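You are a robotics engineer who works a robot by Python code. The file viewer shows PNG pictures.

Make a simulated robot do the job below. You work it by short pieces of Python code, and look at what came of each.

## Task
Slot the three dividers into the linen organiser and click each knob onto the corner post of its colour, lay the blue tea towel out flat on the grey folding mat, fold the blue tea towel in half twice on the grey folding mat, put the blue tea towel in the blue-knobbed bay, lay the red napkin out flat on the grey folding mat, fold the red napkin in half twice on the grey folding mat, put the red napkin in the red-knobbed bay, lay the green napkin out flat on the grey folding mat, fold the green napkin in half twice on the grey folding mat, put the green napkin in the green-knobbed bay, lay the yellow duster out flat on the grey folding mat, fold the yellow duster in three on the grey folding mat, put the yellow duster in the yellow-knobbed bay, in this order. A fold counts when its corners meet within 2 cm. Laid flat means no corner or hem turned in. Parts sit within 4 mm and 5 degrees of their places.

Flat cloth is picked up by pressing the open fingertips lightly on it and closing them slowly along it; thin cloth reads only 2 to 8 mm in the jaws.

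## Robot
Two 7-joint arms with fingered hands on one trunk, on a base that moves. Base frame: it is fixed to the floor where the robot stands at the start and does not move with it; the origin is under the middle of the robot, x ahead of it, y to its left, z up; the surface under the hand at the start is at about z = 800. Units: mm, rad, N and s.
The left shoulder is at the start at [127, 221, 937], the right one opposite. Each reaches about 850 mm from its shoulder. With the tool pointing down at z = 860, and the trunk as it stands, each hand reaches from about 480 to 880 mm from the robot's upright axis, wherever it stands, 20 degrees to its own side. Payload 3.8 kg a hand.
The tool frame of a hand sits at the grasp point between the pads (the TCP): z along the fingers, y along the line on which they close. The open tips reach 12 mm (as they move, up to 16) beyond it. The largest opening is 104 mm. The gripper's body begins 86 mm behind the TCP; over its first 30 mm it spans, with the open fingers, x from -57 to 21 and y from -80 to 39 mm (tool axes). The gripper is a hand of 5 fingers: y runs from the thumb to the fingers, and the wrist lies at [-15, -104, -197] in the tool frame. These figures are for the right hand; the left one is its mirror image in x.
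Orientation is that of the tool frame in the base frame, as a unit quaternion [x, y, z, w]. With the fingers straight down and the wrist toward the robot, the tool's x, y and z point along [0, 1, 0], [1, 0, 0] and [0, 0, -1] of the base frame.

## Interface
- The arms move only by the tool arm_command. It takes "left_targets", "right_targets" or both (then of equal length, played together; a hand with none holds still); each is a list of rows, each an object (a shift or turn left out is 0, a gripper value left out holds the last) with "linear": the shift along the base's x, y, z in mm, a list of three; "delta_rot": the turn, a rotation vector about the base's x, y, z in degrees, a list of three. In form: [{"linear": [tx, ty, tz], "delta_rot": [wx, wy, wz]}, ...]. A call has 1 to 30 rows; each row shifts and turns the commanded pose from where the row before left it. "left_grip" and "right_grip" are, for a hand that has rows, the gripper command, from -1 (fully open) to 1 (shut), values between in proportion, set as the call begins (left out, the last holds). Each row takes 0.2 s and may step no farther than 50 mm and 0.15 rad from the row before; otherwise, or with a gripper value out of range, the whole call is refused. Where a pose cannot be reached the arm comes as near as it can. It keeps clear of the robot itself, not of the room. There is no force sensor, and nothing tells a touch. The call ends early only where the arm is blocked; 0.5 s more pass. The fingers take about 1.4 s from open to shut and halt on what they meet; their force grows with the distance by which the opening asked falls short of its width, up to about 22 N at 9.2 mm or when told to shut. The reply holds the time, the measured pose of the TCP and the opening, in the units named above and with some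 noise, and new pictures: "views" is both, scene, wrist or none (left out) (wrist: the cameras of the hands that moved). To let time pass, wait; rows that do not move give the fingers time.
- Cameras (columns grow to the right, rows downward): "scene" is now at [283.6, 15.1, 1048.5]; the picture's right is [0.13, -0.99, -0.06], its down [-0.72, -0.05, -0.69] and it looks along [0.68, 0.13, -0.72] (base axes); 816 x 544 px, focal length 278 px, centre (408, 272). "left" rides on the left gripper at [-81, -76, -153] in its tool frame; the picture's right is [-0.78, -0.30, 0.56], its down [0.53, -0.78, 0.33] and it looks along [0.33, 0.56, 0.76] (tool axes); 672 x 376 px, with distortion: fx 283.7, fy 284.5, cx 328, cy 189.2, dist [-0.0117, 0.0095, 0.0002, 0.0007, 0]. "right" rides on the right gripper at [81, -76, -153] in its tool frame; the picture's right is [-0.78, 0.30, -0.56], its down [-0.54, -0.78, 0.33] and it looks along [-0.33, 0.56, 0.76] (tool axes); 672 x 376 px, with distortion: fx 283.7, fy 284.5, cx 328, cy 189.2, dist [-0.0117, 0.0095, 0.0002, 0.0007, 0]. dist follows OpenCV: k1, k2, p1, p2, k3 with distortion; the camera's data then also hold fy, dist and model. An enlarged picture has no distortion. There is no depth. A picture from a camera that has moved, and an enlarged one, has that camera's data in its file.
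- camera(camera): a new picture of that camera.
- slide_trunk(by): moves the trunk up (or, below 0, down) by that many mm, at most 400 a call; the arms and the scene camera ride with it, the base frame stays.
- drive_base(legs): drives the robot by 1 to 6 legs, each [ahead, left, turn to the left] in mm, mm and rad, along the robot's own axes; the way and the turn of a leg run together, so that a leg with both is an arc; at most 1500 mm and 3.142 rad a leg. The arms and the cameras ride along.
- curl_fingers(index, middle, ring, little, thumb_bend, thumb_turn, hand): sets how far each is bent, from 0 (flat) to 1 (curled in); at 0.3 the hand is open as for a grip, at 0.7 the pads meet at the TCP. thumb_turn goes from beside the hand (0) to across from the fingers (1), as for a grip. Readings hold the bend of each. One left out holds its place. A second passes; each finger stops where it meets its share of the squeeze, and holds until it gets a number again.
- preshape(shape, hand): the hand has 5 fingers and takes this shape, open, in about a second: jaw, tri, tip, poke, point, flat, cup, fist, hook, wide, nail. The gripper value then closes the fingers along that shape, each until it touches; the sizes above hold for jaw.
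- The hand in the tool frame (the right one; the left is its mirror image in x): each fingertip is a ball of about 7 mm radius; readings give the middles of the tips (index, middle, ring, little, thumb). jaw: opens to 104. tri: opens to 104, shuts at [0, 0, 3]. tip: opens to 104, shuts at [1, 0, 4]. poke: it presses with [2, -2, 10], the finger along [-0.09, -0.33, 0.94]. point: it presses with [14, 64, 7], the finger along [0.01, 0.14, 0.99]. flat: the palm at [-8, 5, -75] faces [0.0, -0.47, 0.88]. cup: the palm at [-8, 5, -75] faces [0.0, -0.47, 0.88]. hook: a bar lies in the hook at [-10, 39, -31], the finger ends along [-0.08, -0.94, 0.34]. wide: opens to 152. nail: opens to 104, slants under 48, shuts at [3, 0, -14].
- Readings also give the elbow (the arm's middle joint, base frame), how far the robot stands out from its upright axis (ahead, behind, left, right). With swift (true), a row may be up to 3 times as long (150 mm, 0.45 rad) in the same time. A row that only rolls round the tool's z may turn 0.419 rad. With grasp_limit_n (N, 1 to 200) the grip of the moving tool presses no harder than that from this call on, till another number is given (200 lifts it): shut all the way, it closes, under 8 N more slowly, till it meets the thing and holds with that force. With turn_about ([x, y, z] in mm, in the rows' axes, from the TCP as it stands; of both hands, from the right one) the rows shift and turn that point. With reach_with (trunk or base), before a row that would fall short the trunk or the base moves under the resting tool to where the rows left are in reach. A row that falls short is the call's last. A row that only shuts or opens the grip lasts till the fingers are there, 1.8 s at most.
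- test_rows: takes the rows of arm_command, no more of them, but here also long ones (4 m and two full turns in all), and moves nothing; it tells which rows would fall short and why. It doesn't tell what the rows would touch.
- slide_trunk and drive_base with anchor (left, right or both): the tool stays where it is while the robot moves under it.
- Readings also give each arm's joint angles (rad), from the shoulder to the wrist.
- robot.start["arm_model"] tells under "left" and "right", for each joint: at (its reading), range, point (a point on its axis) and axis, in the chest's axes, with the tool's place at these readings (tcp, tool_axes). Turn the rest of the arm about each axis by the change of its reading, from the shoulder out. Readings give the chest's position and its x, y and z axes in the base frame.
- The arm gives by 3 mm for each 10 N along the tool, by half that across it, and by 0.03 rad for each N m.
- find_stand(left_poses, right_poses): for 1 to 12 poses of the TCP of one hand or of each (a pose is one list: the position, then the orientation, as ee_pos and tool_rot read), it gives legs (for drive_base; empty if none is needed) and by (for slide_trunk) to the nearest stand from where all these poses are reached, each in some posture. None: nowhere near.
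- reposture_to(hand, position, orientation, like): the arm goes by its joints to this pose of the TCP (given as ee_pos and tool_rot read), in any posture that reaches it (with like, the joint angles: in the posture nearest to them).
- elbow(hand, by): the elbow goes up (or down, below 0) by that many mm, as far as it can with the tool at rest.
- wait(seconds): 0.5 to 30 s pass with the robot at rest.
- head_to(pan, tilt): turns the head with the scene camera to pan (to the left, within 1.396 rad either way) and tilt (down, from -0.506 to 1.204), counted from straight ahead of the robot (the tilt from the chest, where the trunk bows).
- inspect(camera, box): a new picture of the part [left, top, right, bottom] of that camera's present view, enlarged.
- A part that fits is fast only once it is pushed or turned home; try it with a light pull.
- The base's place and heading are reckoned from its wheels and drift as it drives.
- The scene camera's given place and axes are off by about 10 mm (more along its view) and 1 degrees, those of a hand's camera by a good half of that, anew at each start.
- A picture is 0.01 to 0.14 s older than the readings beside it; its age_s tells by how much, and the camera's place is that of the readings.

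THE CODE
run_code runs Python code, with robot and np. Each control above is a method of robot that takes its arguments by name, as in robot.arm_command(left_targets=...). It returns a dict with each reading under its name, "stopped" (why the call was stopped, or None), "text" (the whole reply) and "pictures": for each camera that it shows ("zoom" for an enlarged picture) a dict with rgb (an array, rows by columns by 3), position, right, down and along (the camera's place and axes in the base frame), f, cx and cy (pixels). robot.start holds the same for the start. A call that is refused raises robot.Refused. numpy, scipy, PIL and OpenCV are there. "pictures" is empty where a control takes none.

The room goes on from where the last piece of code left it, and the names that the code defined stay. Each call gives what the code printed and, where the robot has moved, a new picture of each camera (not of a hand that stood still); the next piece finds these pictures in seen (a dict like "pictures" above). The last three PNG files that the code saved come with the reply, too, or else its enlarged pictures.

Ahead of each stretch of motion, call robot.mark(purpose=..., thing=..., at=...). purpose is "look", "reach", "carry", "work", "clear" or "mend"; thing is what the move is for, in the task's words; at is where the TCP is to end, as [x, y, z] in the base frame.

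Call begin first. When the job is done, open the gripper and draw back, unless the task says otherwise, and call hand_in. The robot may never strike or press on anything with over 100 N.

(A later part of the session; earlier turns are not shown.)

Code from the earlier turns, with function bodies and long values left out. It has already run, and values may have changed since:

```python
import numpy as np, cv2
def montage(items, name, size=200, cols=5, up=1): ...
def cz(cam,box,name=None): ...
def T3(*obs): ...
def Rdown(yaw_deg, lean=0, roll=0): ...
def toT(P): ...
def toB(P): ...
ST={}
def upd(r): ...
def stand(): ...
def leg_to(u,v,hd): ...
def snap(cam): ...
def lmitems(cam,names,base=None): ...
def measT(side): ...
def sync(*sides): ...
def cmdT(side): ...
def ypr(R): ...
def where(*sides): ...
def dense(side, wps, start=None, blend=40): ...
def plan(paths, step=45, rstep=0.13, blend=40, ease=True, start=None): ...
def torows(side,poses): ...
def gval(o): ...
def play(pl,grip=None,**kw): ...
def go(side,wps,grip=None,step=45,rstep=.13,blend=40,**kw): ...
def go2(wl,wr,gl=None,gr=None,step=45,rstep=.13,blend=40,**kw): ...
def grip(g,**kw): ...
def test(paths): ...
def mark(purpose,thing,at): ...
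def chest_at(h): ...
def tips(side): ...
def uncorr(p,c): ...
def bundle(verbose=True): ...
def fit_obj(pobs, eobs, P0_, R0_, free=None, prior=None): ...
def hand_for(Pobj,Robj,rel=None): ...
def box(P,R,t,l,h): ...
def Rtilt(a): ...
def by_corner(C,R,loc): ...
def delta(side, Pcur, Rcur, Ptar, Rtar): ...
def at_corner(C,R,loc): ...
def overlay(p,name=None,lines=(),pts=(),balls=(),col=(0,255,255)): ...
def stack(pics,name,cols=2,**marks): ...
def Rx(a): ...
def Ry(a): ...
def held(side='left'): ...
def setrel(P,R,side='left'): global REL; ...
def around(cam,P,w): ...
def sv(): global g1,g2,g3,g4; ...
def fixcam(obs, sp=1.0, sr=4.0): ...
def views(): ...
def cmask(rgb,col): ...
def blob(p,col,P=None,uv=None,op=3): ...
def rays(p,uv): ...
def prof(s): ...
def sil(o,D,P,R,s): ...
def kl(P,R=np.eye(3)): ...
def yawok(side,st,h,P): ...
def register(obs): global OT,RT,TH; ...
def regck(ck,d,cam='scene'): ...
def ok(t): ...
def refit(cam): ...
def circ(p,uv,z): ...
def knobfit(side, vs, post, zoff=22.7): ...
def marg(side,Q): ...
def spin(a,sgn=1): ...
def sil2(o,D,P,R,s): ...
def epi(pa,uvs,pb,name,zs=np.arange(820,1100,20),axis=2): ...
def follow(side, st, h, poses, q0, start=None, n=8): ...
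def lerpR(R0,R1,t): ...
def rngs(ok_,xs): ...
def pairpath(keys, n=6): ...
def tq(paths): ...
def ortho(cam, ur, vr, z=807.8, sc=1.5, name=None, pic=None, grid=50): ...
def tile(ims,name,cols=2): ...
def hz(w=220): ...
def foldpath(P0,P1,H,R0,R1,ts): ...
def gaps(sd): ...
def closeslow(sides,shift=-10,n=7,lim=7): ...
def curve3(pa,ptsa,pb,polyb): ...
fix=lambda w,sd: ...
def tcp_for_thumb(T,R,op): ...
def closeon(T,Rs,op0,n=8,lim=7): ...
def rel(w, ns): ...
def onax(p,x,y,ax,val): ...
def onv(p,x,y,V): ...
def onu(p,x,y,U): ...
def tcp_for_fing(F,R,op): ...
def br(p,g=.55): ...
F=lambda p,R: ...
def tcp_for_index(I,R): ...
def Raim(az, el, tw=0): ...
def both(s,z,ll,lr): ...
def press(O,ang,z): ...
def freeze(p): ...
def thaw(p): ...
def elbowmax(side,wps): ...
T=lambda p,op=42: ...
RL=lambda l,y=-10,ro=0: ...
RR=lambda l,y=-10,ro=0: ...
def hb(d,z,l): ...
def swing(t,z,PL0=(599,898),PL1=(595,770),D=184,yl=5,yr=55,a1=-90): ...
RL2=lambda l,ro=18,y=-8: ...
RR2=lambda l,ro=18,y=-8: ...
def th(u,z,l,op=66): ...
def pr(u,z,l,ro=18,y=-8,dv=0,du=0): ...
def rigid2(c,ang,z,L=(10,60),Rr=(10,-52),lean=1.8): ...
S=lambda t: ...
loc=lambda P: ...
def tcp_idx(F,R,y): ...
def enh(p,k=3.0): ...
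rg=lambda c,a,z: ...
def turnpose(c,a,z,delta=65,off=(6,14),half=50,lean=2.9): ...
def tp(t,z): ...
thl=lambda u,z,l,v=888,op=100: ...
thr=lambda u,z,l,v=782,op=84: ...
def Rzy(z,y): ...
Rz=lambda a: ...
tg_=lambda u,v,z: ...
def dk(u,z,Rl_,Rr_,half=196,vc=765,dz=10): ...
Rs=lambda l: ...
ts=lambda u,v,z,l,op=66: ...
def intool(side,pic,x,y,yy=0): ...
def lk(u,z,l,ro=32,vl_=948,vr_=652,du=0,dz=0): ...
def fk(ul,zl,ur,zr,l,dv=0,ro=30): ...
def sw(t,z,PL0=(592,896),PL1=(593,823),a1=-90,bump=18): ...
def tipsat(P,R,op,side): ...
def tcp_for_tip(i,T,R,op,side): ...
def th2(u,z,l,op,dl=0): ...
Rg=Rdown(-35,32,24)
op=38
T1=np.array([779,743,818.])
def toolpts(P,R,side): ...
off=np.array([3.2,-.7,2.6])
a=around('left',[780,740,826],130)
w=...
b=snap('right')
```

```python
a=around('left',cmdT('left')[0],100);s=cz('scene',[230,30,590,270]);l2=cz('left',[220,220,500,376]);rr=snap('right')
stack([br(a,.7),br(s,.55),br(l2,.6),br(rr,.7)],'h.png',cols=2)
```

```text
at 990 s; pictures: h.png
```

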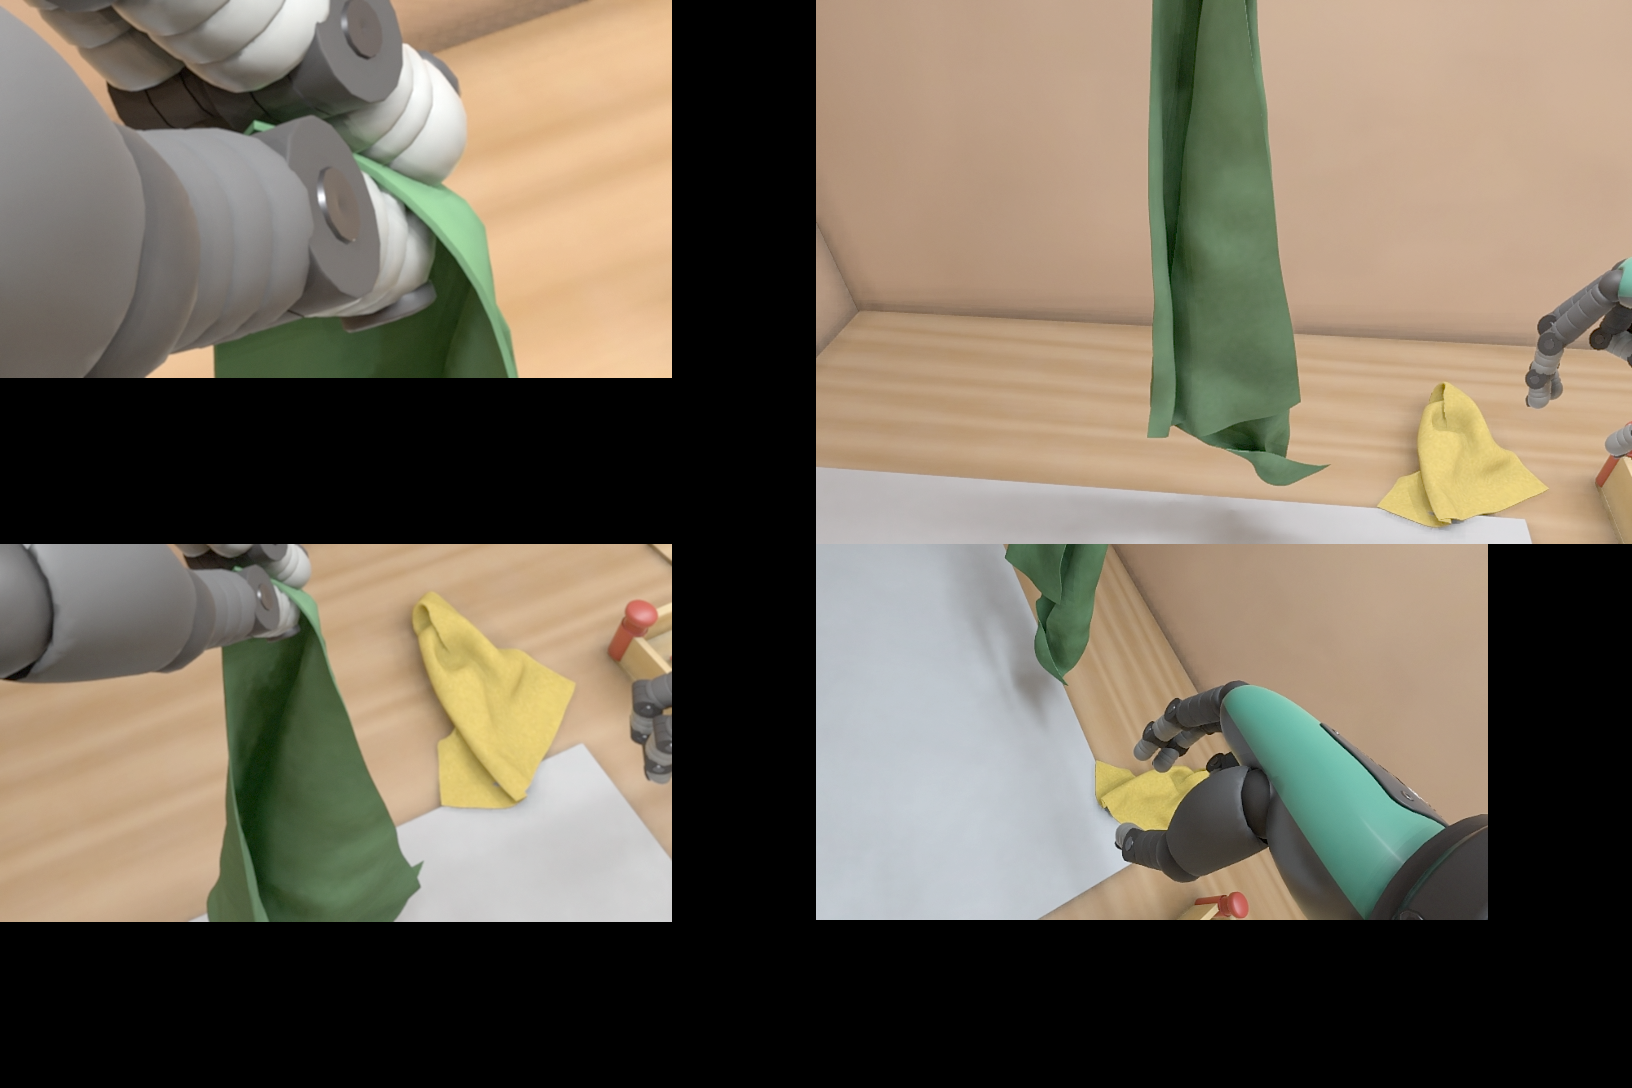

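```python
CR=T3((s,484,402),(l2,421,342),(rr,244,58));print(CR, T3((s,352,437),(rr,190,13)))
s=around('scene',CR[0]+[0,15,10],100);l2=around('left',CR[0]+[0,10,10],90);rr=around('right',CR[0]+[0,10,0],170)
stack([br(s,.55),br(l2,.6),br(rr,.6)],'h.png',cols=2)
```

```text
(array([682.59, 753.58, 996.18]), [0.8, 1.5, 1.0]) (array([668.1 , 850.57, 965.76]), [1.4, 1.4])
at 994 s; pictures: h.png
```

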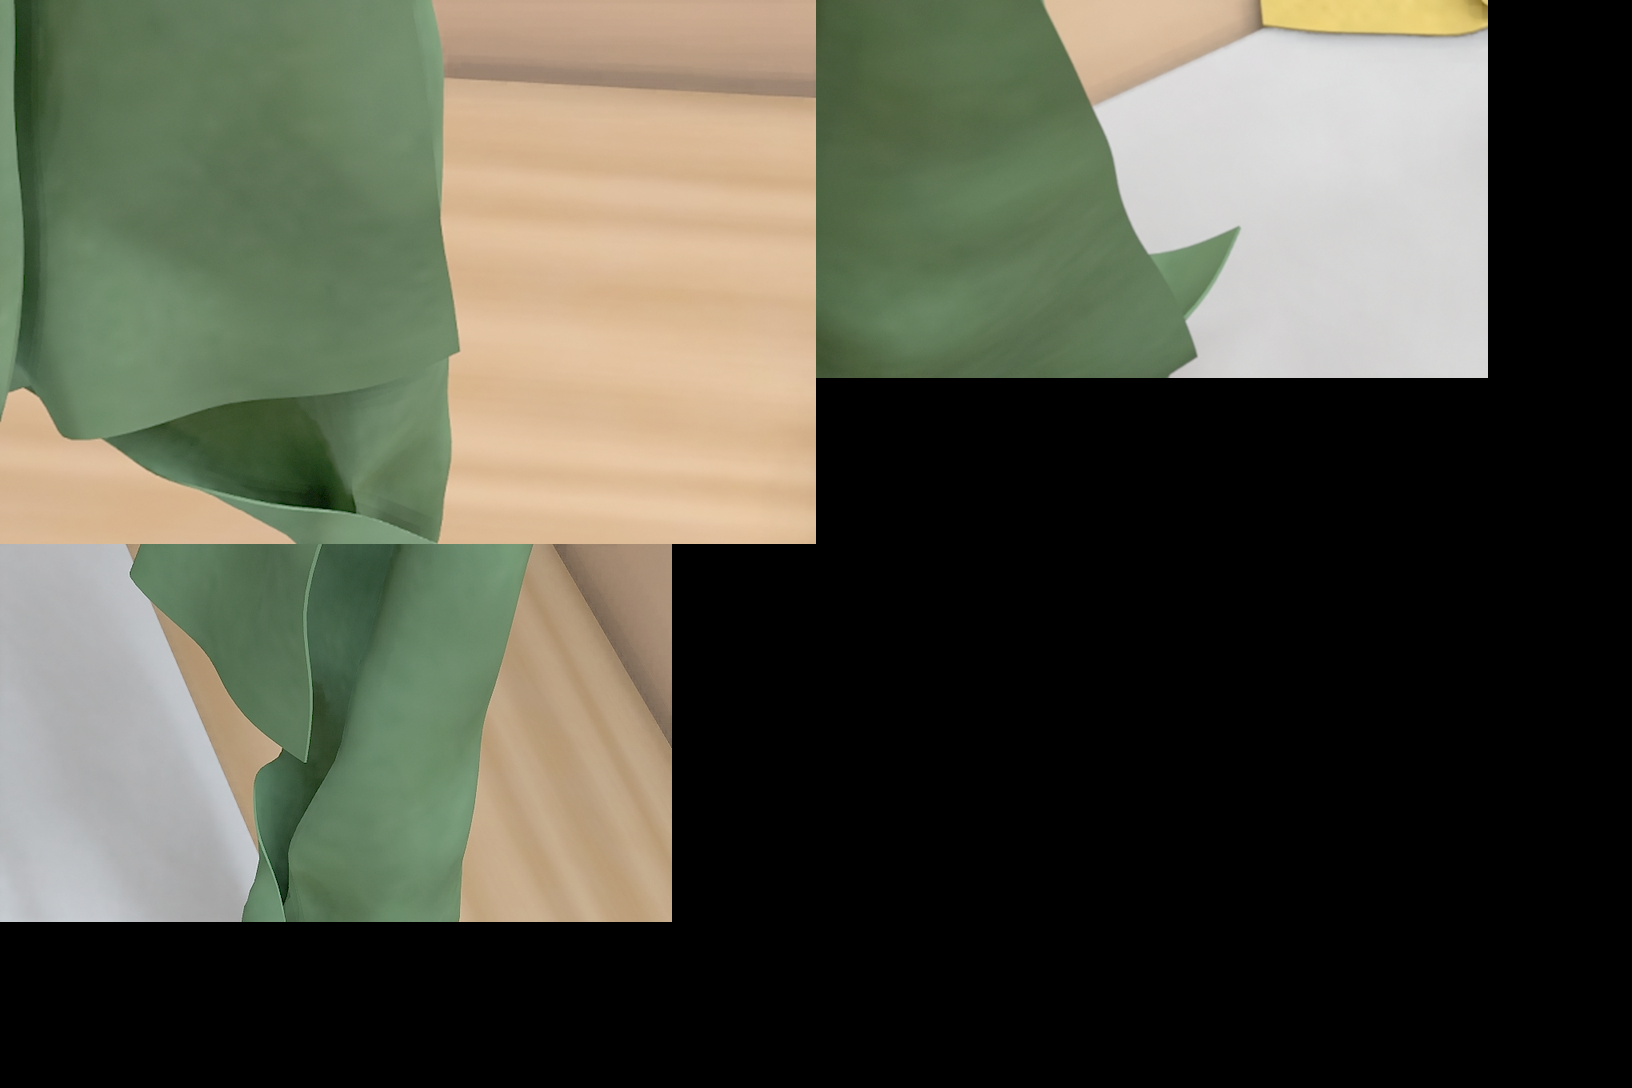

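```python
CR=T3((s,459,351),(l2,381,355),(rr,305,218));print(CR,gaps('left'))
h1=curve3(rr,[(310,170),(310,130),(305,70),(318,5)],s,[(459,351),(450,290),(441,220),(432,150),(425,80),(412,0)])
h2=curve3(rr,[(265,190),(230,152),(205,105),(160,65),(130,30)],s,[(459,351),(400,378),(320,396),(250,402),(180,420),(100,438),(65,437)])
```

```text
(array([673.86, 757.89, 993.54]), [1.7, 1.1, 1.3]) [ 9.9 11. ]
(310, 170) [  0. 455. 323.] [ 672.1  759.2 1003.5]
(310, 130) [  0. 450. 293.] [ 670.1  760.7 1012. ]
(305, 70) [  0. 445. 252.] [ 666.1  762.5 1023.8]
(318, 5) [  0. 438. 197.] [ 665.7  764.8 1036. ]
(265, 190) [  1. 314. 396.] [678.7 786.1 977. ]
(230, 152) [  1. 314. 396.] [667.7 785.7 985.9]
(205, 105) [  0.  69. 437.] [683.6 839.1 959.3]
(160, 65) [  0. 100. 438.] [666.2 829.6 974. ]
(130, 30) [  0.  88. 438.] [658.2 830.7 980.4]
at 994 s; pictures: none, as the robot has not moved
```

```python
Rh=Rdown(12,0,98)
w=[([683,705,1000],Rh)]
print(tq({'right':w+[([672,773,1007],Rh)]}))
mark('reach','green napkin',[672,773,1007])
r=go('right',w,grip=44,step=30)
C=np.array([676,757,995.])
s=around('scene',C+[0,0,10],110);l2=around('left',C+[0,0,10],100);rr=around('right',C+[0,5,10],200)
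stack([br(s,.55),br(l2,.6),br(rr,.6)],'h.png',cols=2);print(gaps('left'))
```

```text
every row is in reach
[ 9.9 11. ]
at 998 s; pictures: scene, right, h.png
```

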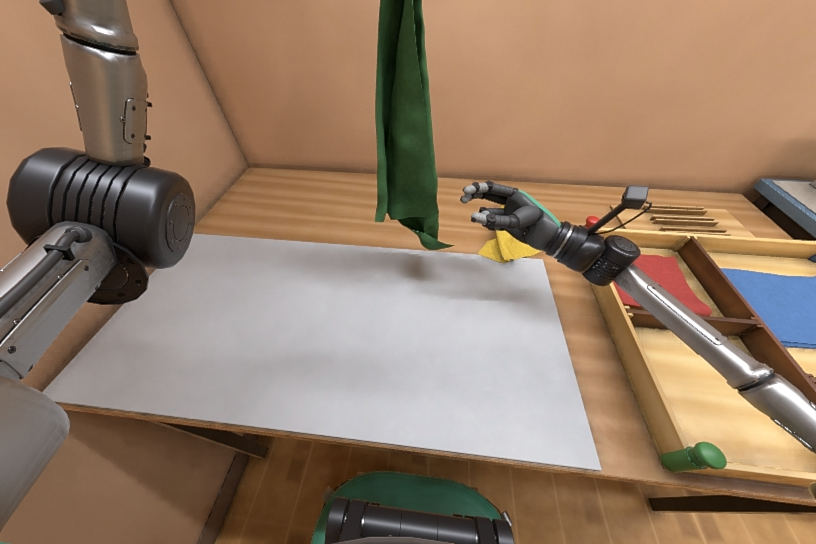

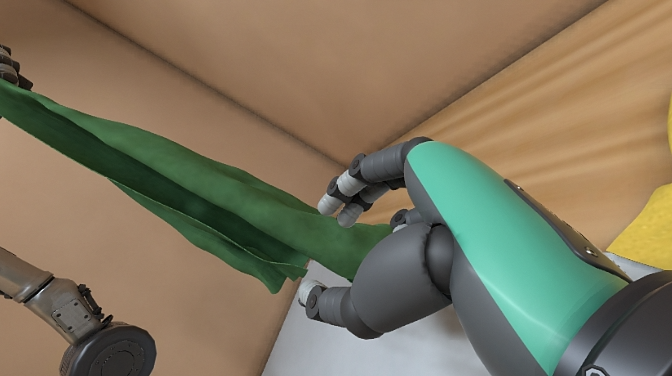

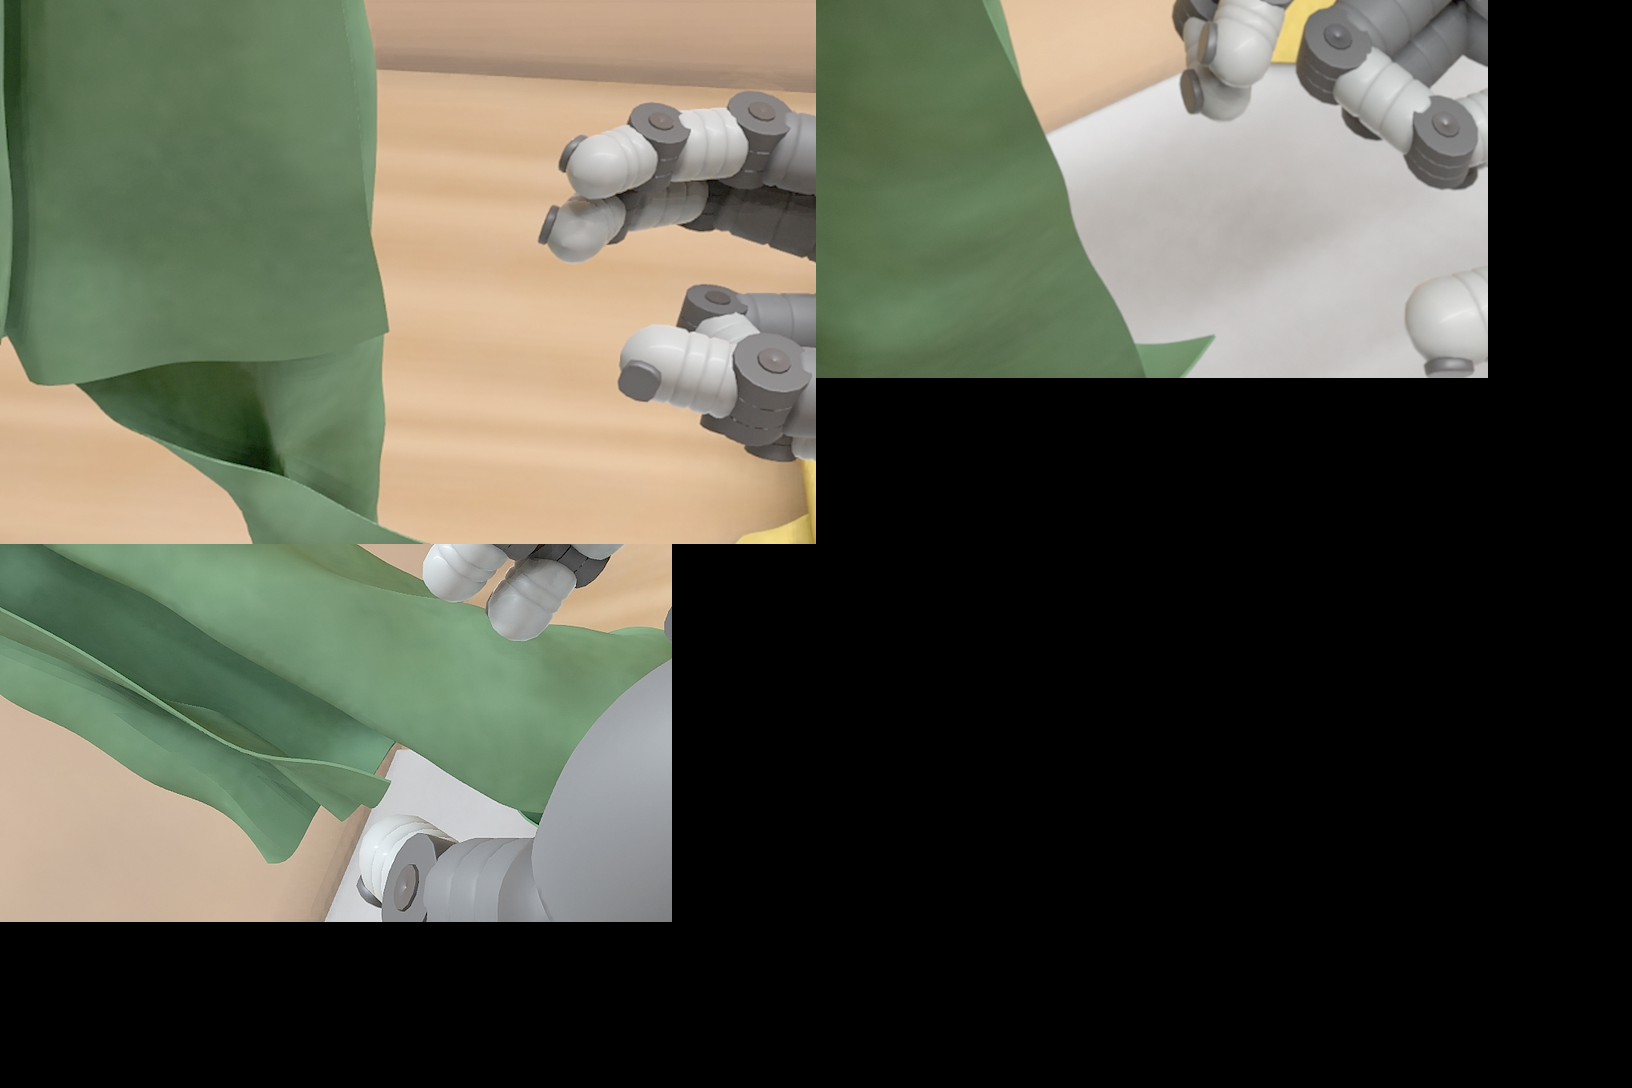

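```python
print('old',T3((s,388,331),(rr,390,238)))
print('fold near edge',onv(rr,396,199,790),onv(rr,396,199,775), onv(rr,250,128,790))
s=around('scene',C+[0,0,10],110);rr=around('right',C+[0,5,10],200);l2=around('left',C+[-10,5,0],110)
stack([br(s,.55),br(l2,.6),br(rr,.6)],'h.png',cols=2);print(gaps('left'),measT('right')[0])
```

```text
old (array([671.71, 760.21, 990.8 ]), [1.9, 1.9])
fold near edge [684.02 790.   982.7 ] [681.74 775.   987.19] [ 684.02  790.   1027.44]
[ 9.9 11. ] [ 682.5   706.41 1000.  ]
at 998 s; pictures: h.png
```

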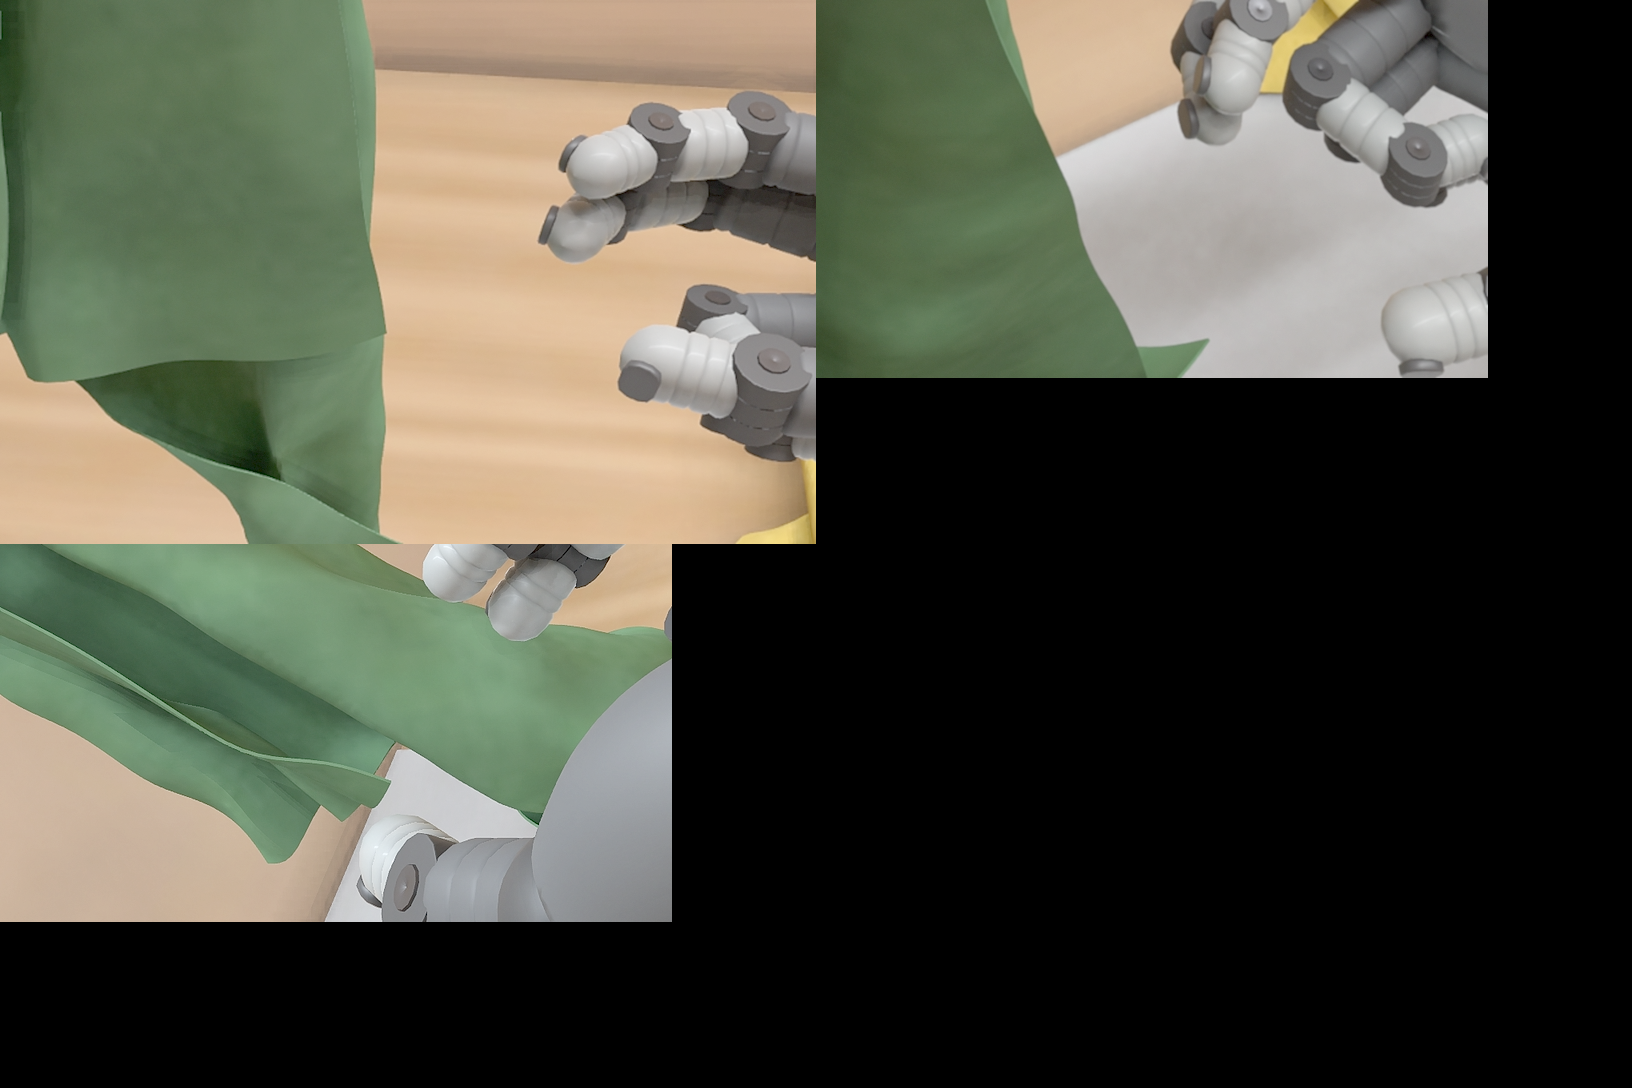

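```python
def tcp_for_fing(F,R,op): return np.array(F,float)-R@np.array([0,op/2+7,3.5])
Rh=Rdown(10,0,98);F=np.array([677,777,1006.])
w=[(tcp_for_fing([682,742,1004],Rh,30),Rh),(tcp_for_fing(F,Rh,30),Rh)]
r=go('right',w,grip=30,step=10,blend=8)
print(np.round(toT(tips('right')),1)[[0,1,4]])
s=around('scene',C+[0,5,10],90);rr=around('right',C+[-5,15,10],160);l2=around('left',C+[-10,15,10],110)
stack([br(s,.55),br(l2,.6),br(rr,.6)],'h.png',cols=2)
```

```text
[[ 676.4  776.8 1014.1]
 [ 675.6  780.4  997.8]
 [ 632.   769.6 1006.4]]
at 1001 s; pictures: scene, right, h.png
```

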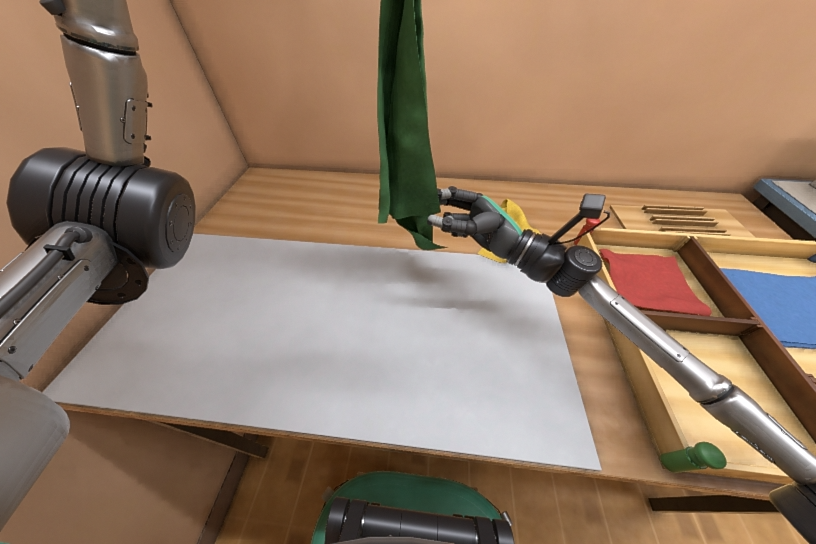

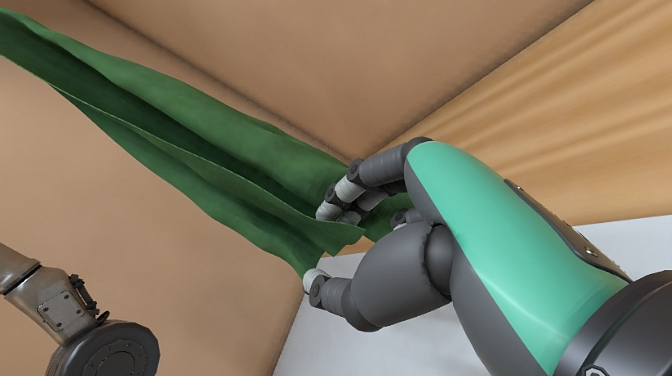

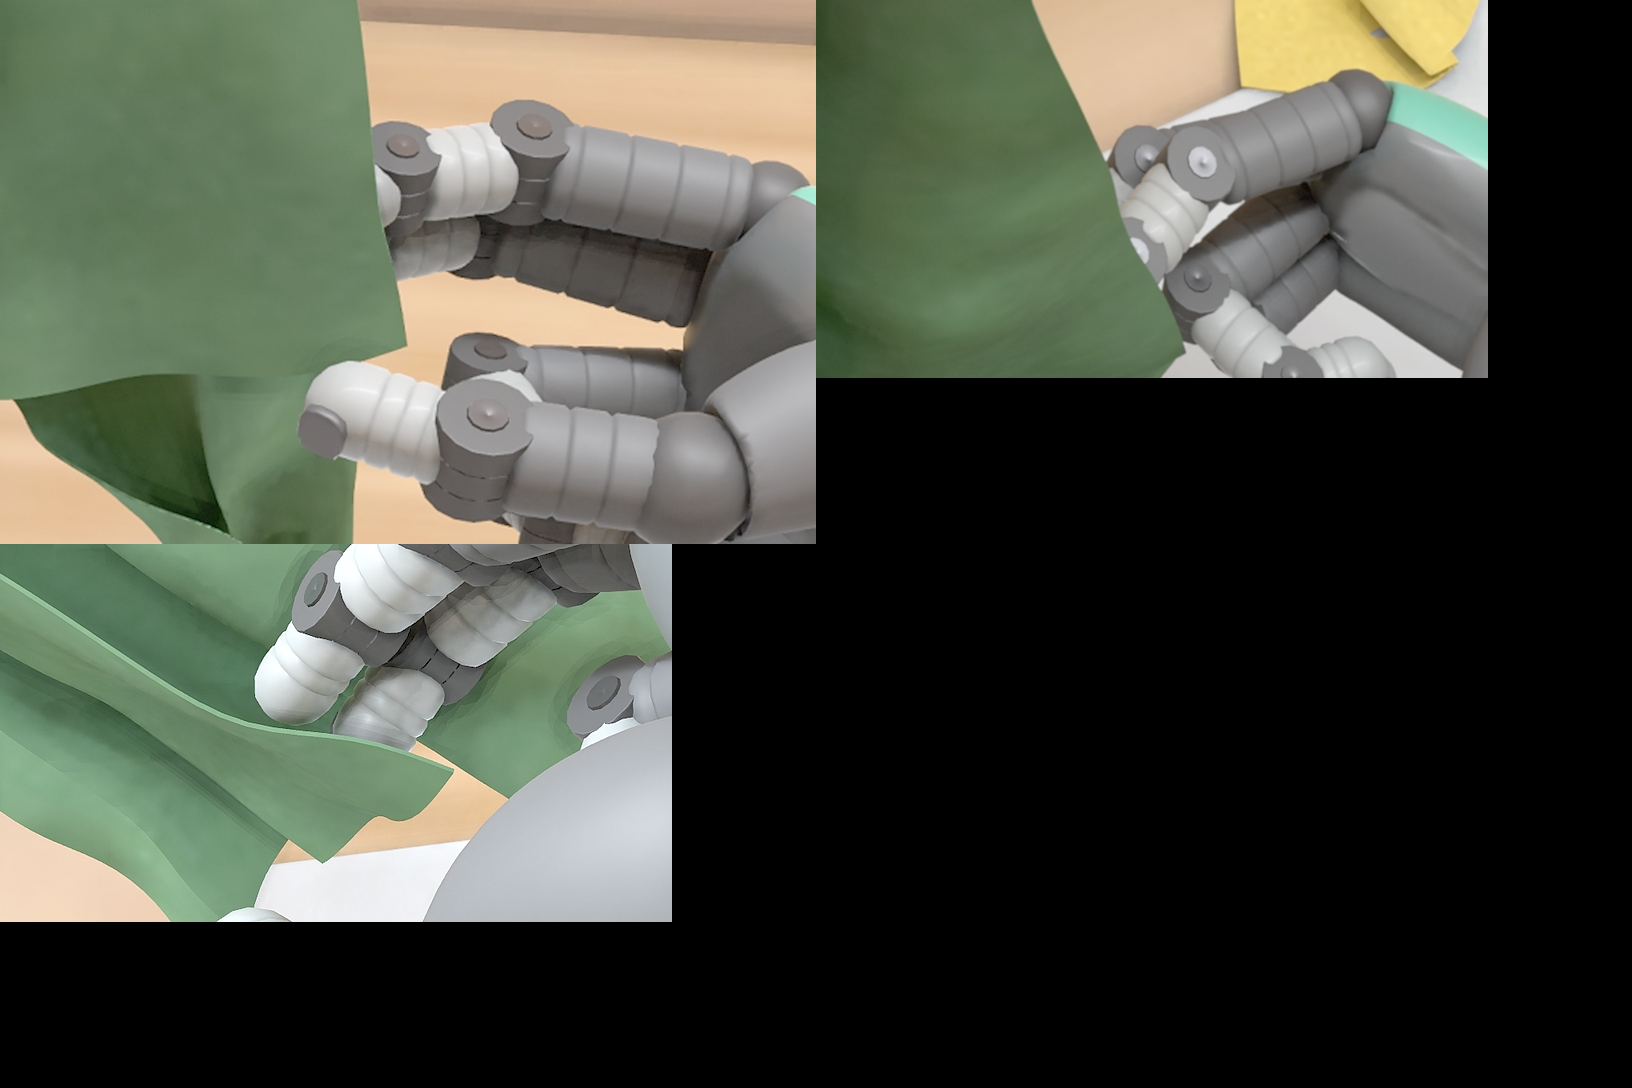

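```python
print(T3((s,406,345),(rr,453,227)))
P0_,_=cmdT('right');P1_=tcp_for_fing(F+[-1,0,0],Rh,0)
r=play({'right':[(P0_+(P1_-P0_)*min(1,(i+1)/4),Rh) for i in range(8)]},{'right':0},grasp_limit_n=12)
print(gaps('right'),gaps('left'),measT('right')[0],measT('left')[0])
s=around('scene',C+[0,5,10],90);rr=around('right',C+[-5,15,10],160)
stack([br(s,.55),br(rr,.6)],'h.png',cols=2)
```

```text
(array([671.76, 761.08, 990.78]), [1.9, 1.9])
[13.1 14.2] [ 9.9 11. ] [ 670.06  774.06 1004.  ] [ 704.73  821.18 1282.8 ]
at 1004 s; pictures: scene, right, h.png
```

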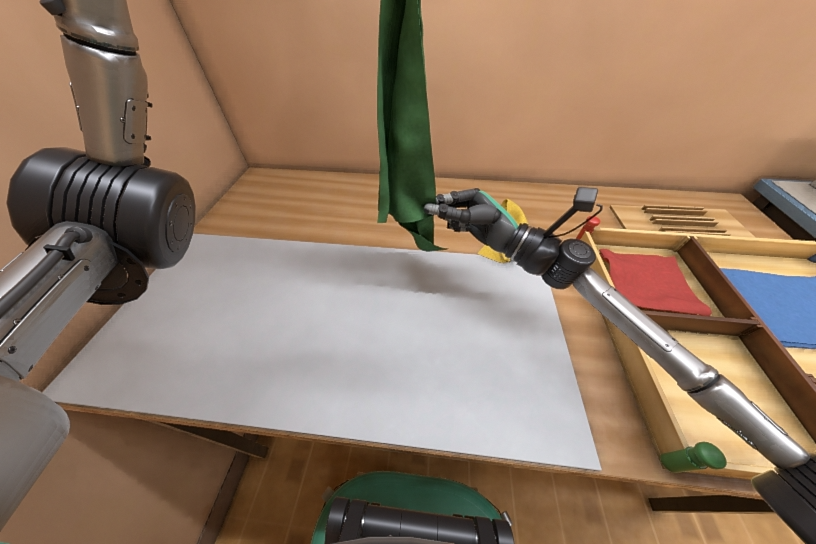

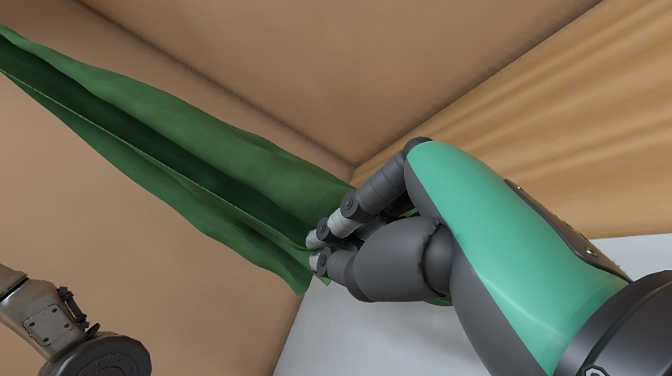

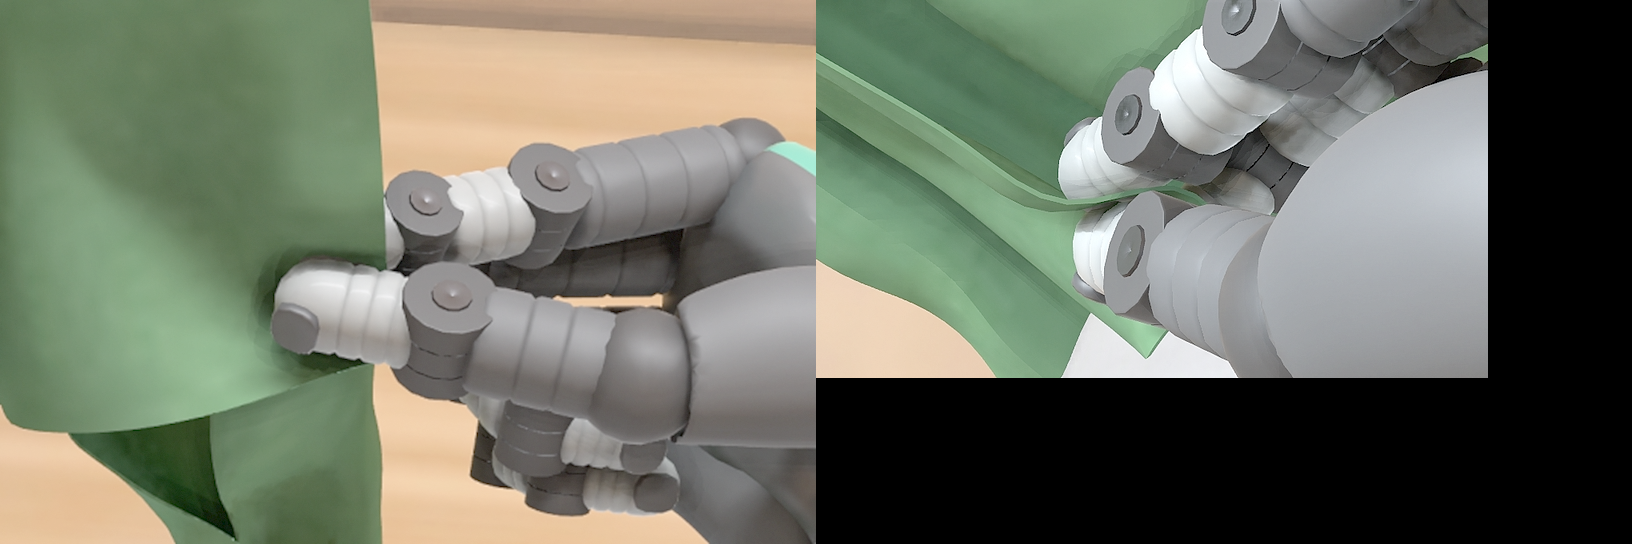

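```python
def gk(u,z,l,vc=790,D=280,rl=-38,rr=27,du=0,dz=0): return ([u+du,vc+D/2,z+dz],Rdown(0,l,rl),[u,vc-D/2,z],Rdown(0,l,rr))
keys=[([700,885,1255],Rdown(-3,12,-37),[680,690,1062],Rdown(6,5,68)),gk(690,1180,12,vc=785,D=278)]
wl,wr=pairpath(keys,n=6)
print(tq({'left':wl,'right':wr}),elbowmax('left',wl).max())
mark('carry','green napkin',[690,785,1180])
r=go2(wl,wr,step=22,blend=10)
print(gaps('left'),gaps('right'),ST['stands out'])
```

```text
every row is in reach 366.0
[ 9.9 11. ] [13.1 13. ] [581.0, 378.0, 440.0, 525.0]
at 1008 s; pictures: scene, right, left
```

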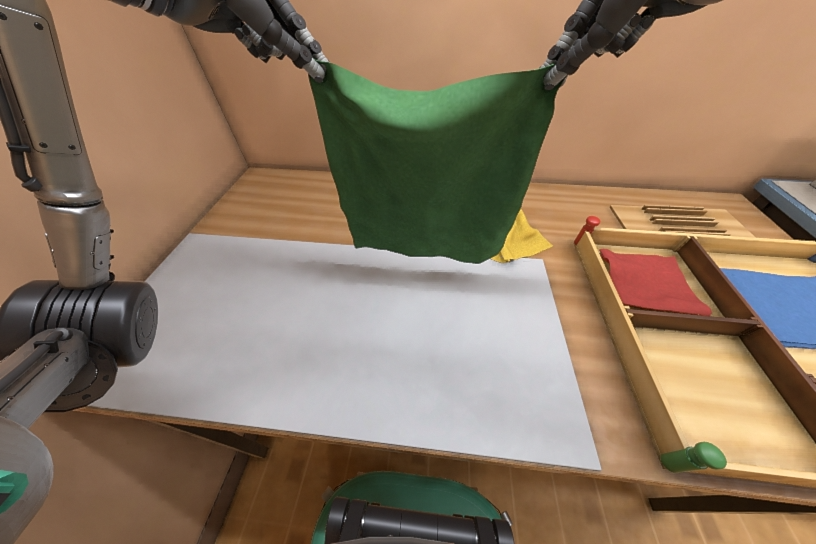

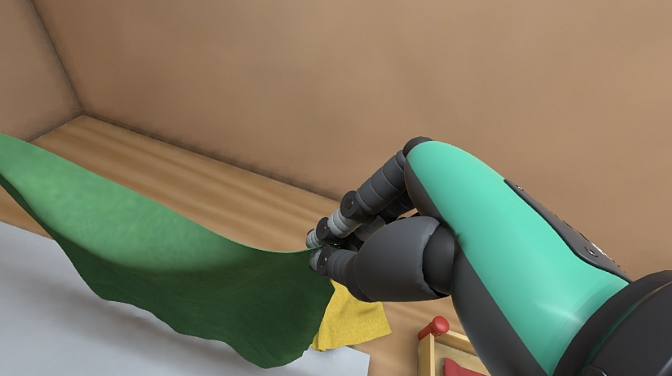

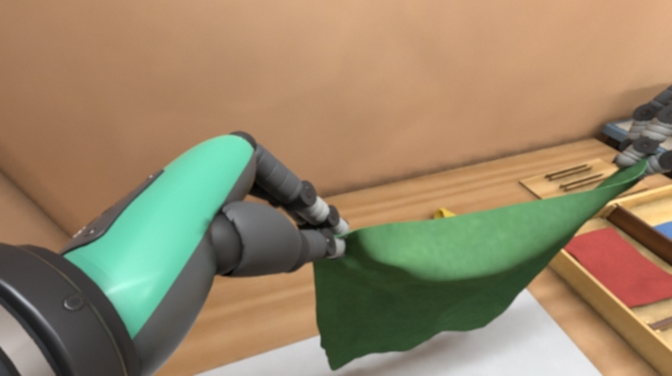

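```python
ps=snap('scene');pl_=snap('left')
cv_=curve3(ps,[(328,63),(350,71),(375,84),(400,90),(425,91),(450,85),(480,77),(515,71),(546,67)],pl_,[(345,235),(380,226),(420,221),(470,213),(520,204),(570,194),(610,178),(646,160)])
print(np.linalg.norm(np.diff(cv_,axis=0),axis=1).sum(),np.linalg.norm(cv_[0]-cv_[-1]))
print('bottom left',T3((ps,356,248),(pl_,332,370)))
mark('carry','green napkin',[475,800,1180])
r=upd(robot.drive_base(legs=[leg_to(-70,772,0)]));print(r['stopped']);sync();print(stand(),gaps('left'),gaps('right'))
ck=montage(lmitems('scene',['mnr','mfr','mnl','mfl']),'m_s.png',size=200,cols=4)
```

```text
(328, 63) [  0. 355. 232.] [ 685.2  906.4 1187.6]
(350, 71) [  0. 383. 226.] [ 690.9  882.8 1179.1]
(375, 84) [  0. 408. 222.] [ 699.3  855.6 1163.9]
(400, 90) [  0. 441. 218.] [ 700.1  824.3 1158. ]
(425, 91) [  0. 478. 212.] [ 695.5  792.3 1159.3]
(450, 85) [  0. 522. 204.] [ 685.6  762.6 1169.2]
(480, 77) [  0. 572. 193.] [ 676.1  730.4 1180.1]
(515, 71) [  0. 613. 176.] [ 677.   693.6 1186.6]
(546, 67) [  0. 642. 162.] [ 681.3  661.  1189.8]
260.7834668516847 245.4772596032986
bottom left (array([694.62, 923.05, 874.15]), [0.8, 0.8])
None
[-71.4  775.5   -0.49] [ 9.9 11. ] [12.4 14.9]
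at 1015 s; pictures: scene, right, left, m_s.png
```

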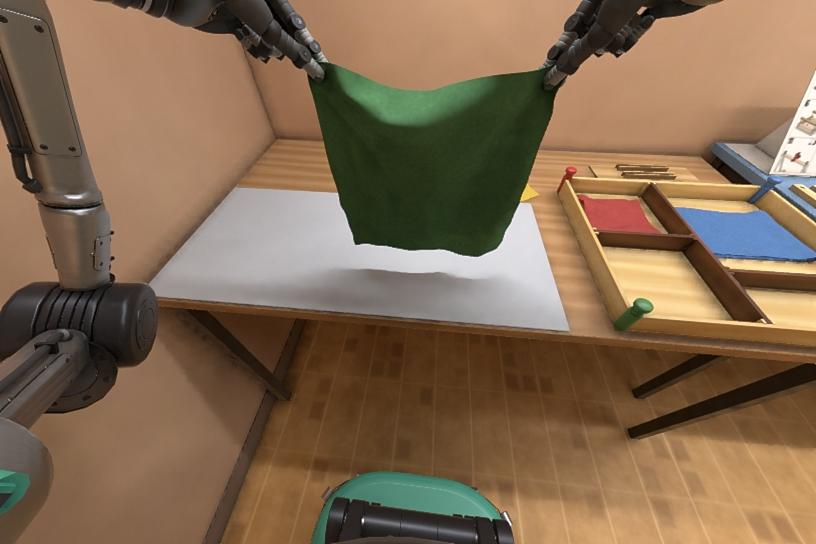

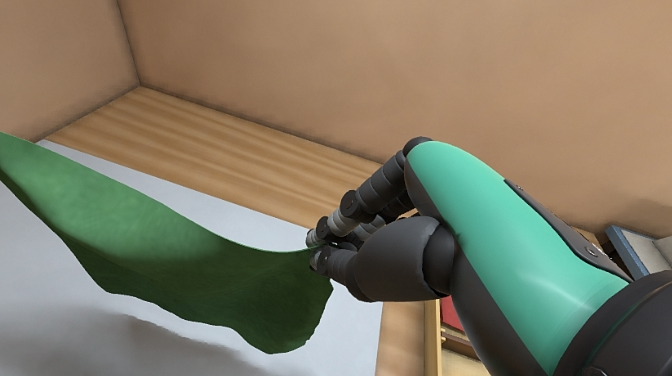

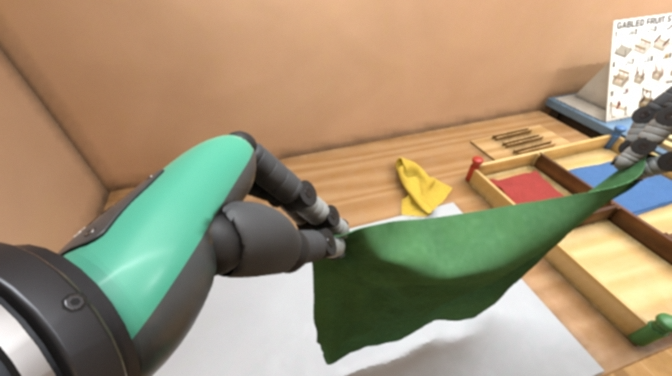

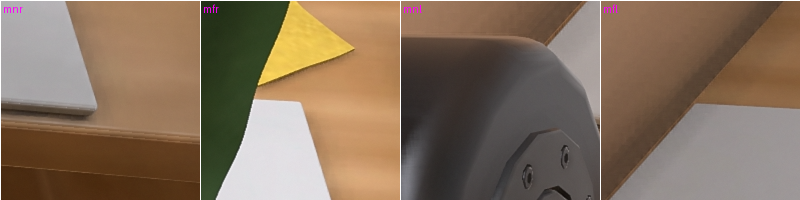

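```python
regck(ck,dict(mnr=(97,108),mfr=(301,101),mfl=(696,103)));sync();print(stand(),cmdT('left')[0],cmdT('right')[0])
s=cz('scene',[320,150,560,310]);rr=cz('right',[60,200,370,376]);l2=cz('left',[290,215,575,376])
stack([br(s,.55),br(l2,.6),br(rr,.6)],'h.png',cols=2)
```

```text
shift [-2.2   1.59 -0.35] res [ 0.6 -0.2 -0.8  0.8  0.2 -0.3] stand [-68.99 774.4   -0.47]
[-68.99 774.4   -0.47] [ 478.26  937.84 1178.4 ] [ 474.9  660.3 1180. ]
at 1018 s; pictures: h.png
```

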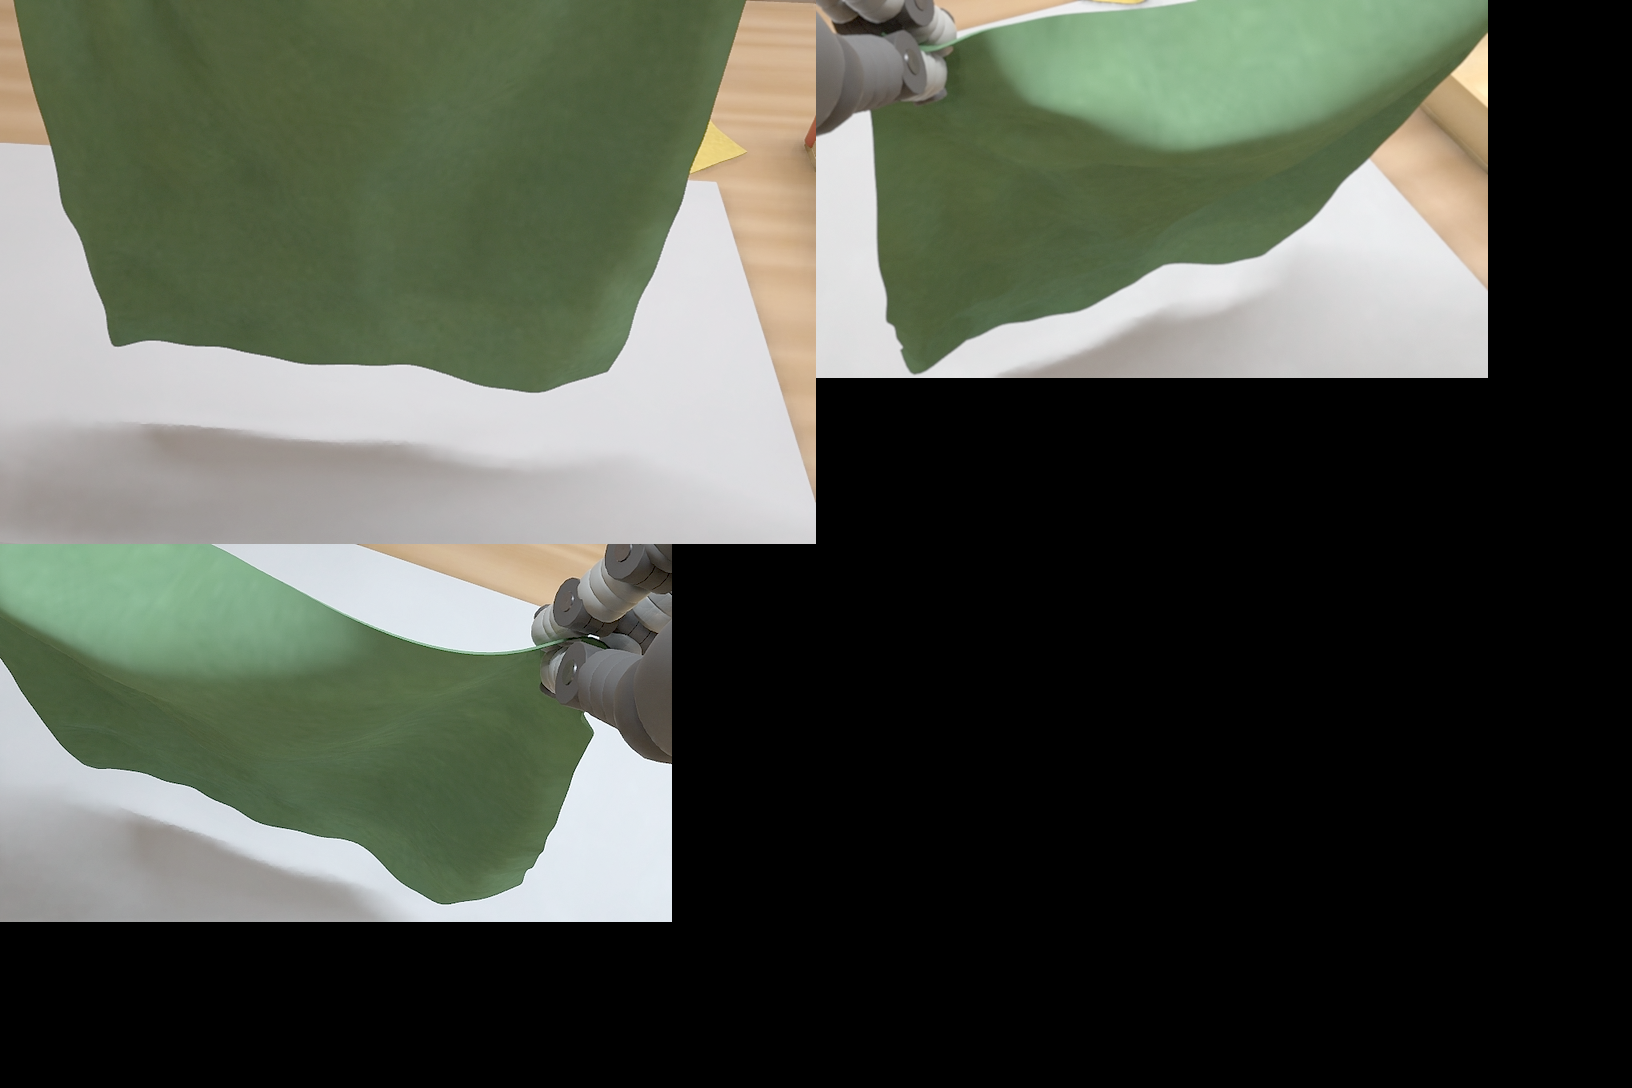

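```python
print(T3((s,114,345),(l2,100,373),(rr,90,223)),T3((s,608,372),(l2,446,256),(rr,522,340)),T3((s,537,392),(rr,443,360)))
keys=[gk(690,1140,22,vc=800,D=286,rl=-36,rr=28),gk(700,1112,24,vc=800,D=287,rl=-36,rr=28),gk(668,1088,25,vc=800,D=287,rl=-36,rr=28),gk(605,1035,25,vc=800,D=287,rl=-35,rr=29),gk(500,935,25,vc=800,D=287,rl=-34,rr=30),gk(440,880,25,vc=800,D=287,rl=-33,rr=30)]
wl,wr=pairpath(keys,n=2)
print(tq({'left':wl,'right':wr}),elbowmax('left',wl).max())
```

```text
(array([474.77, 937.25, 873.16]), [1.7, 3.4, 2.0]) (array([499.6 , 644.7 , 831.76]), [16.2, 24.2, 9.1]) (array([469.83, 685.52, 861.18]), [0.7, 0.7])
every row is in reach 367.0
at 1019 s; pictures: scene
```

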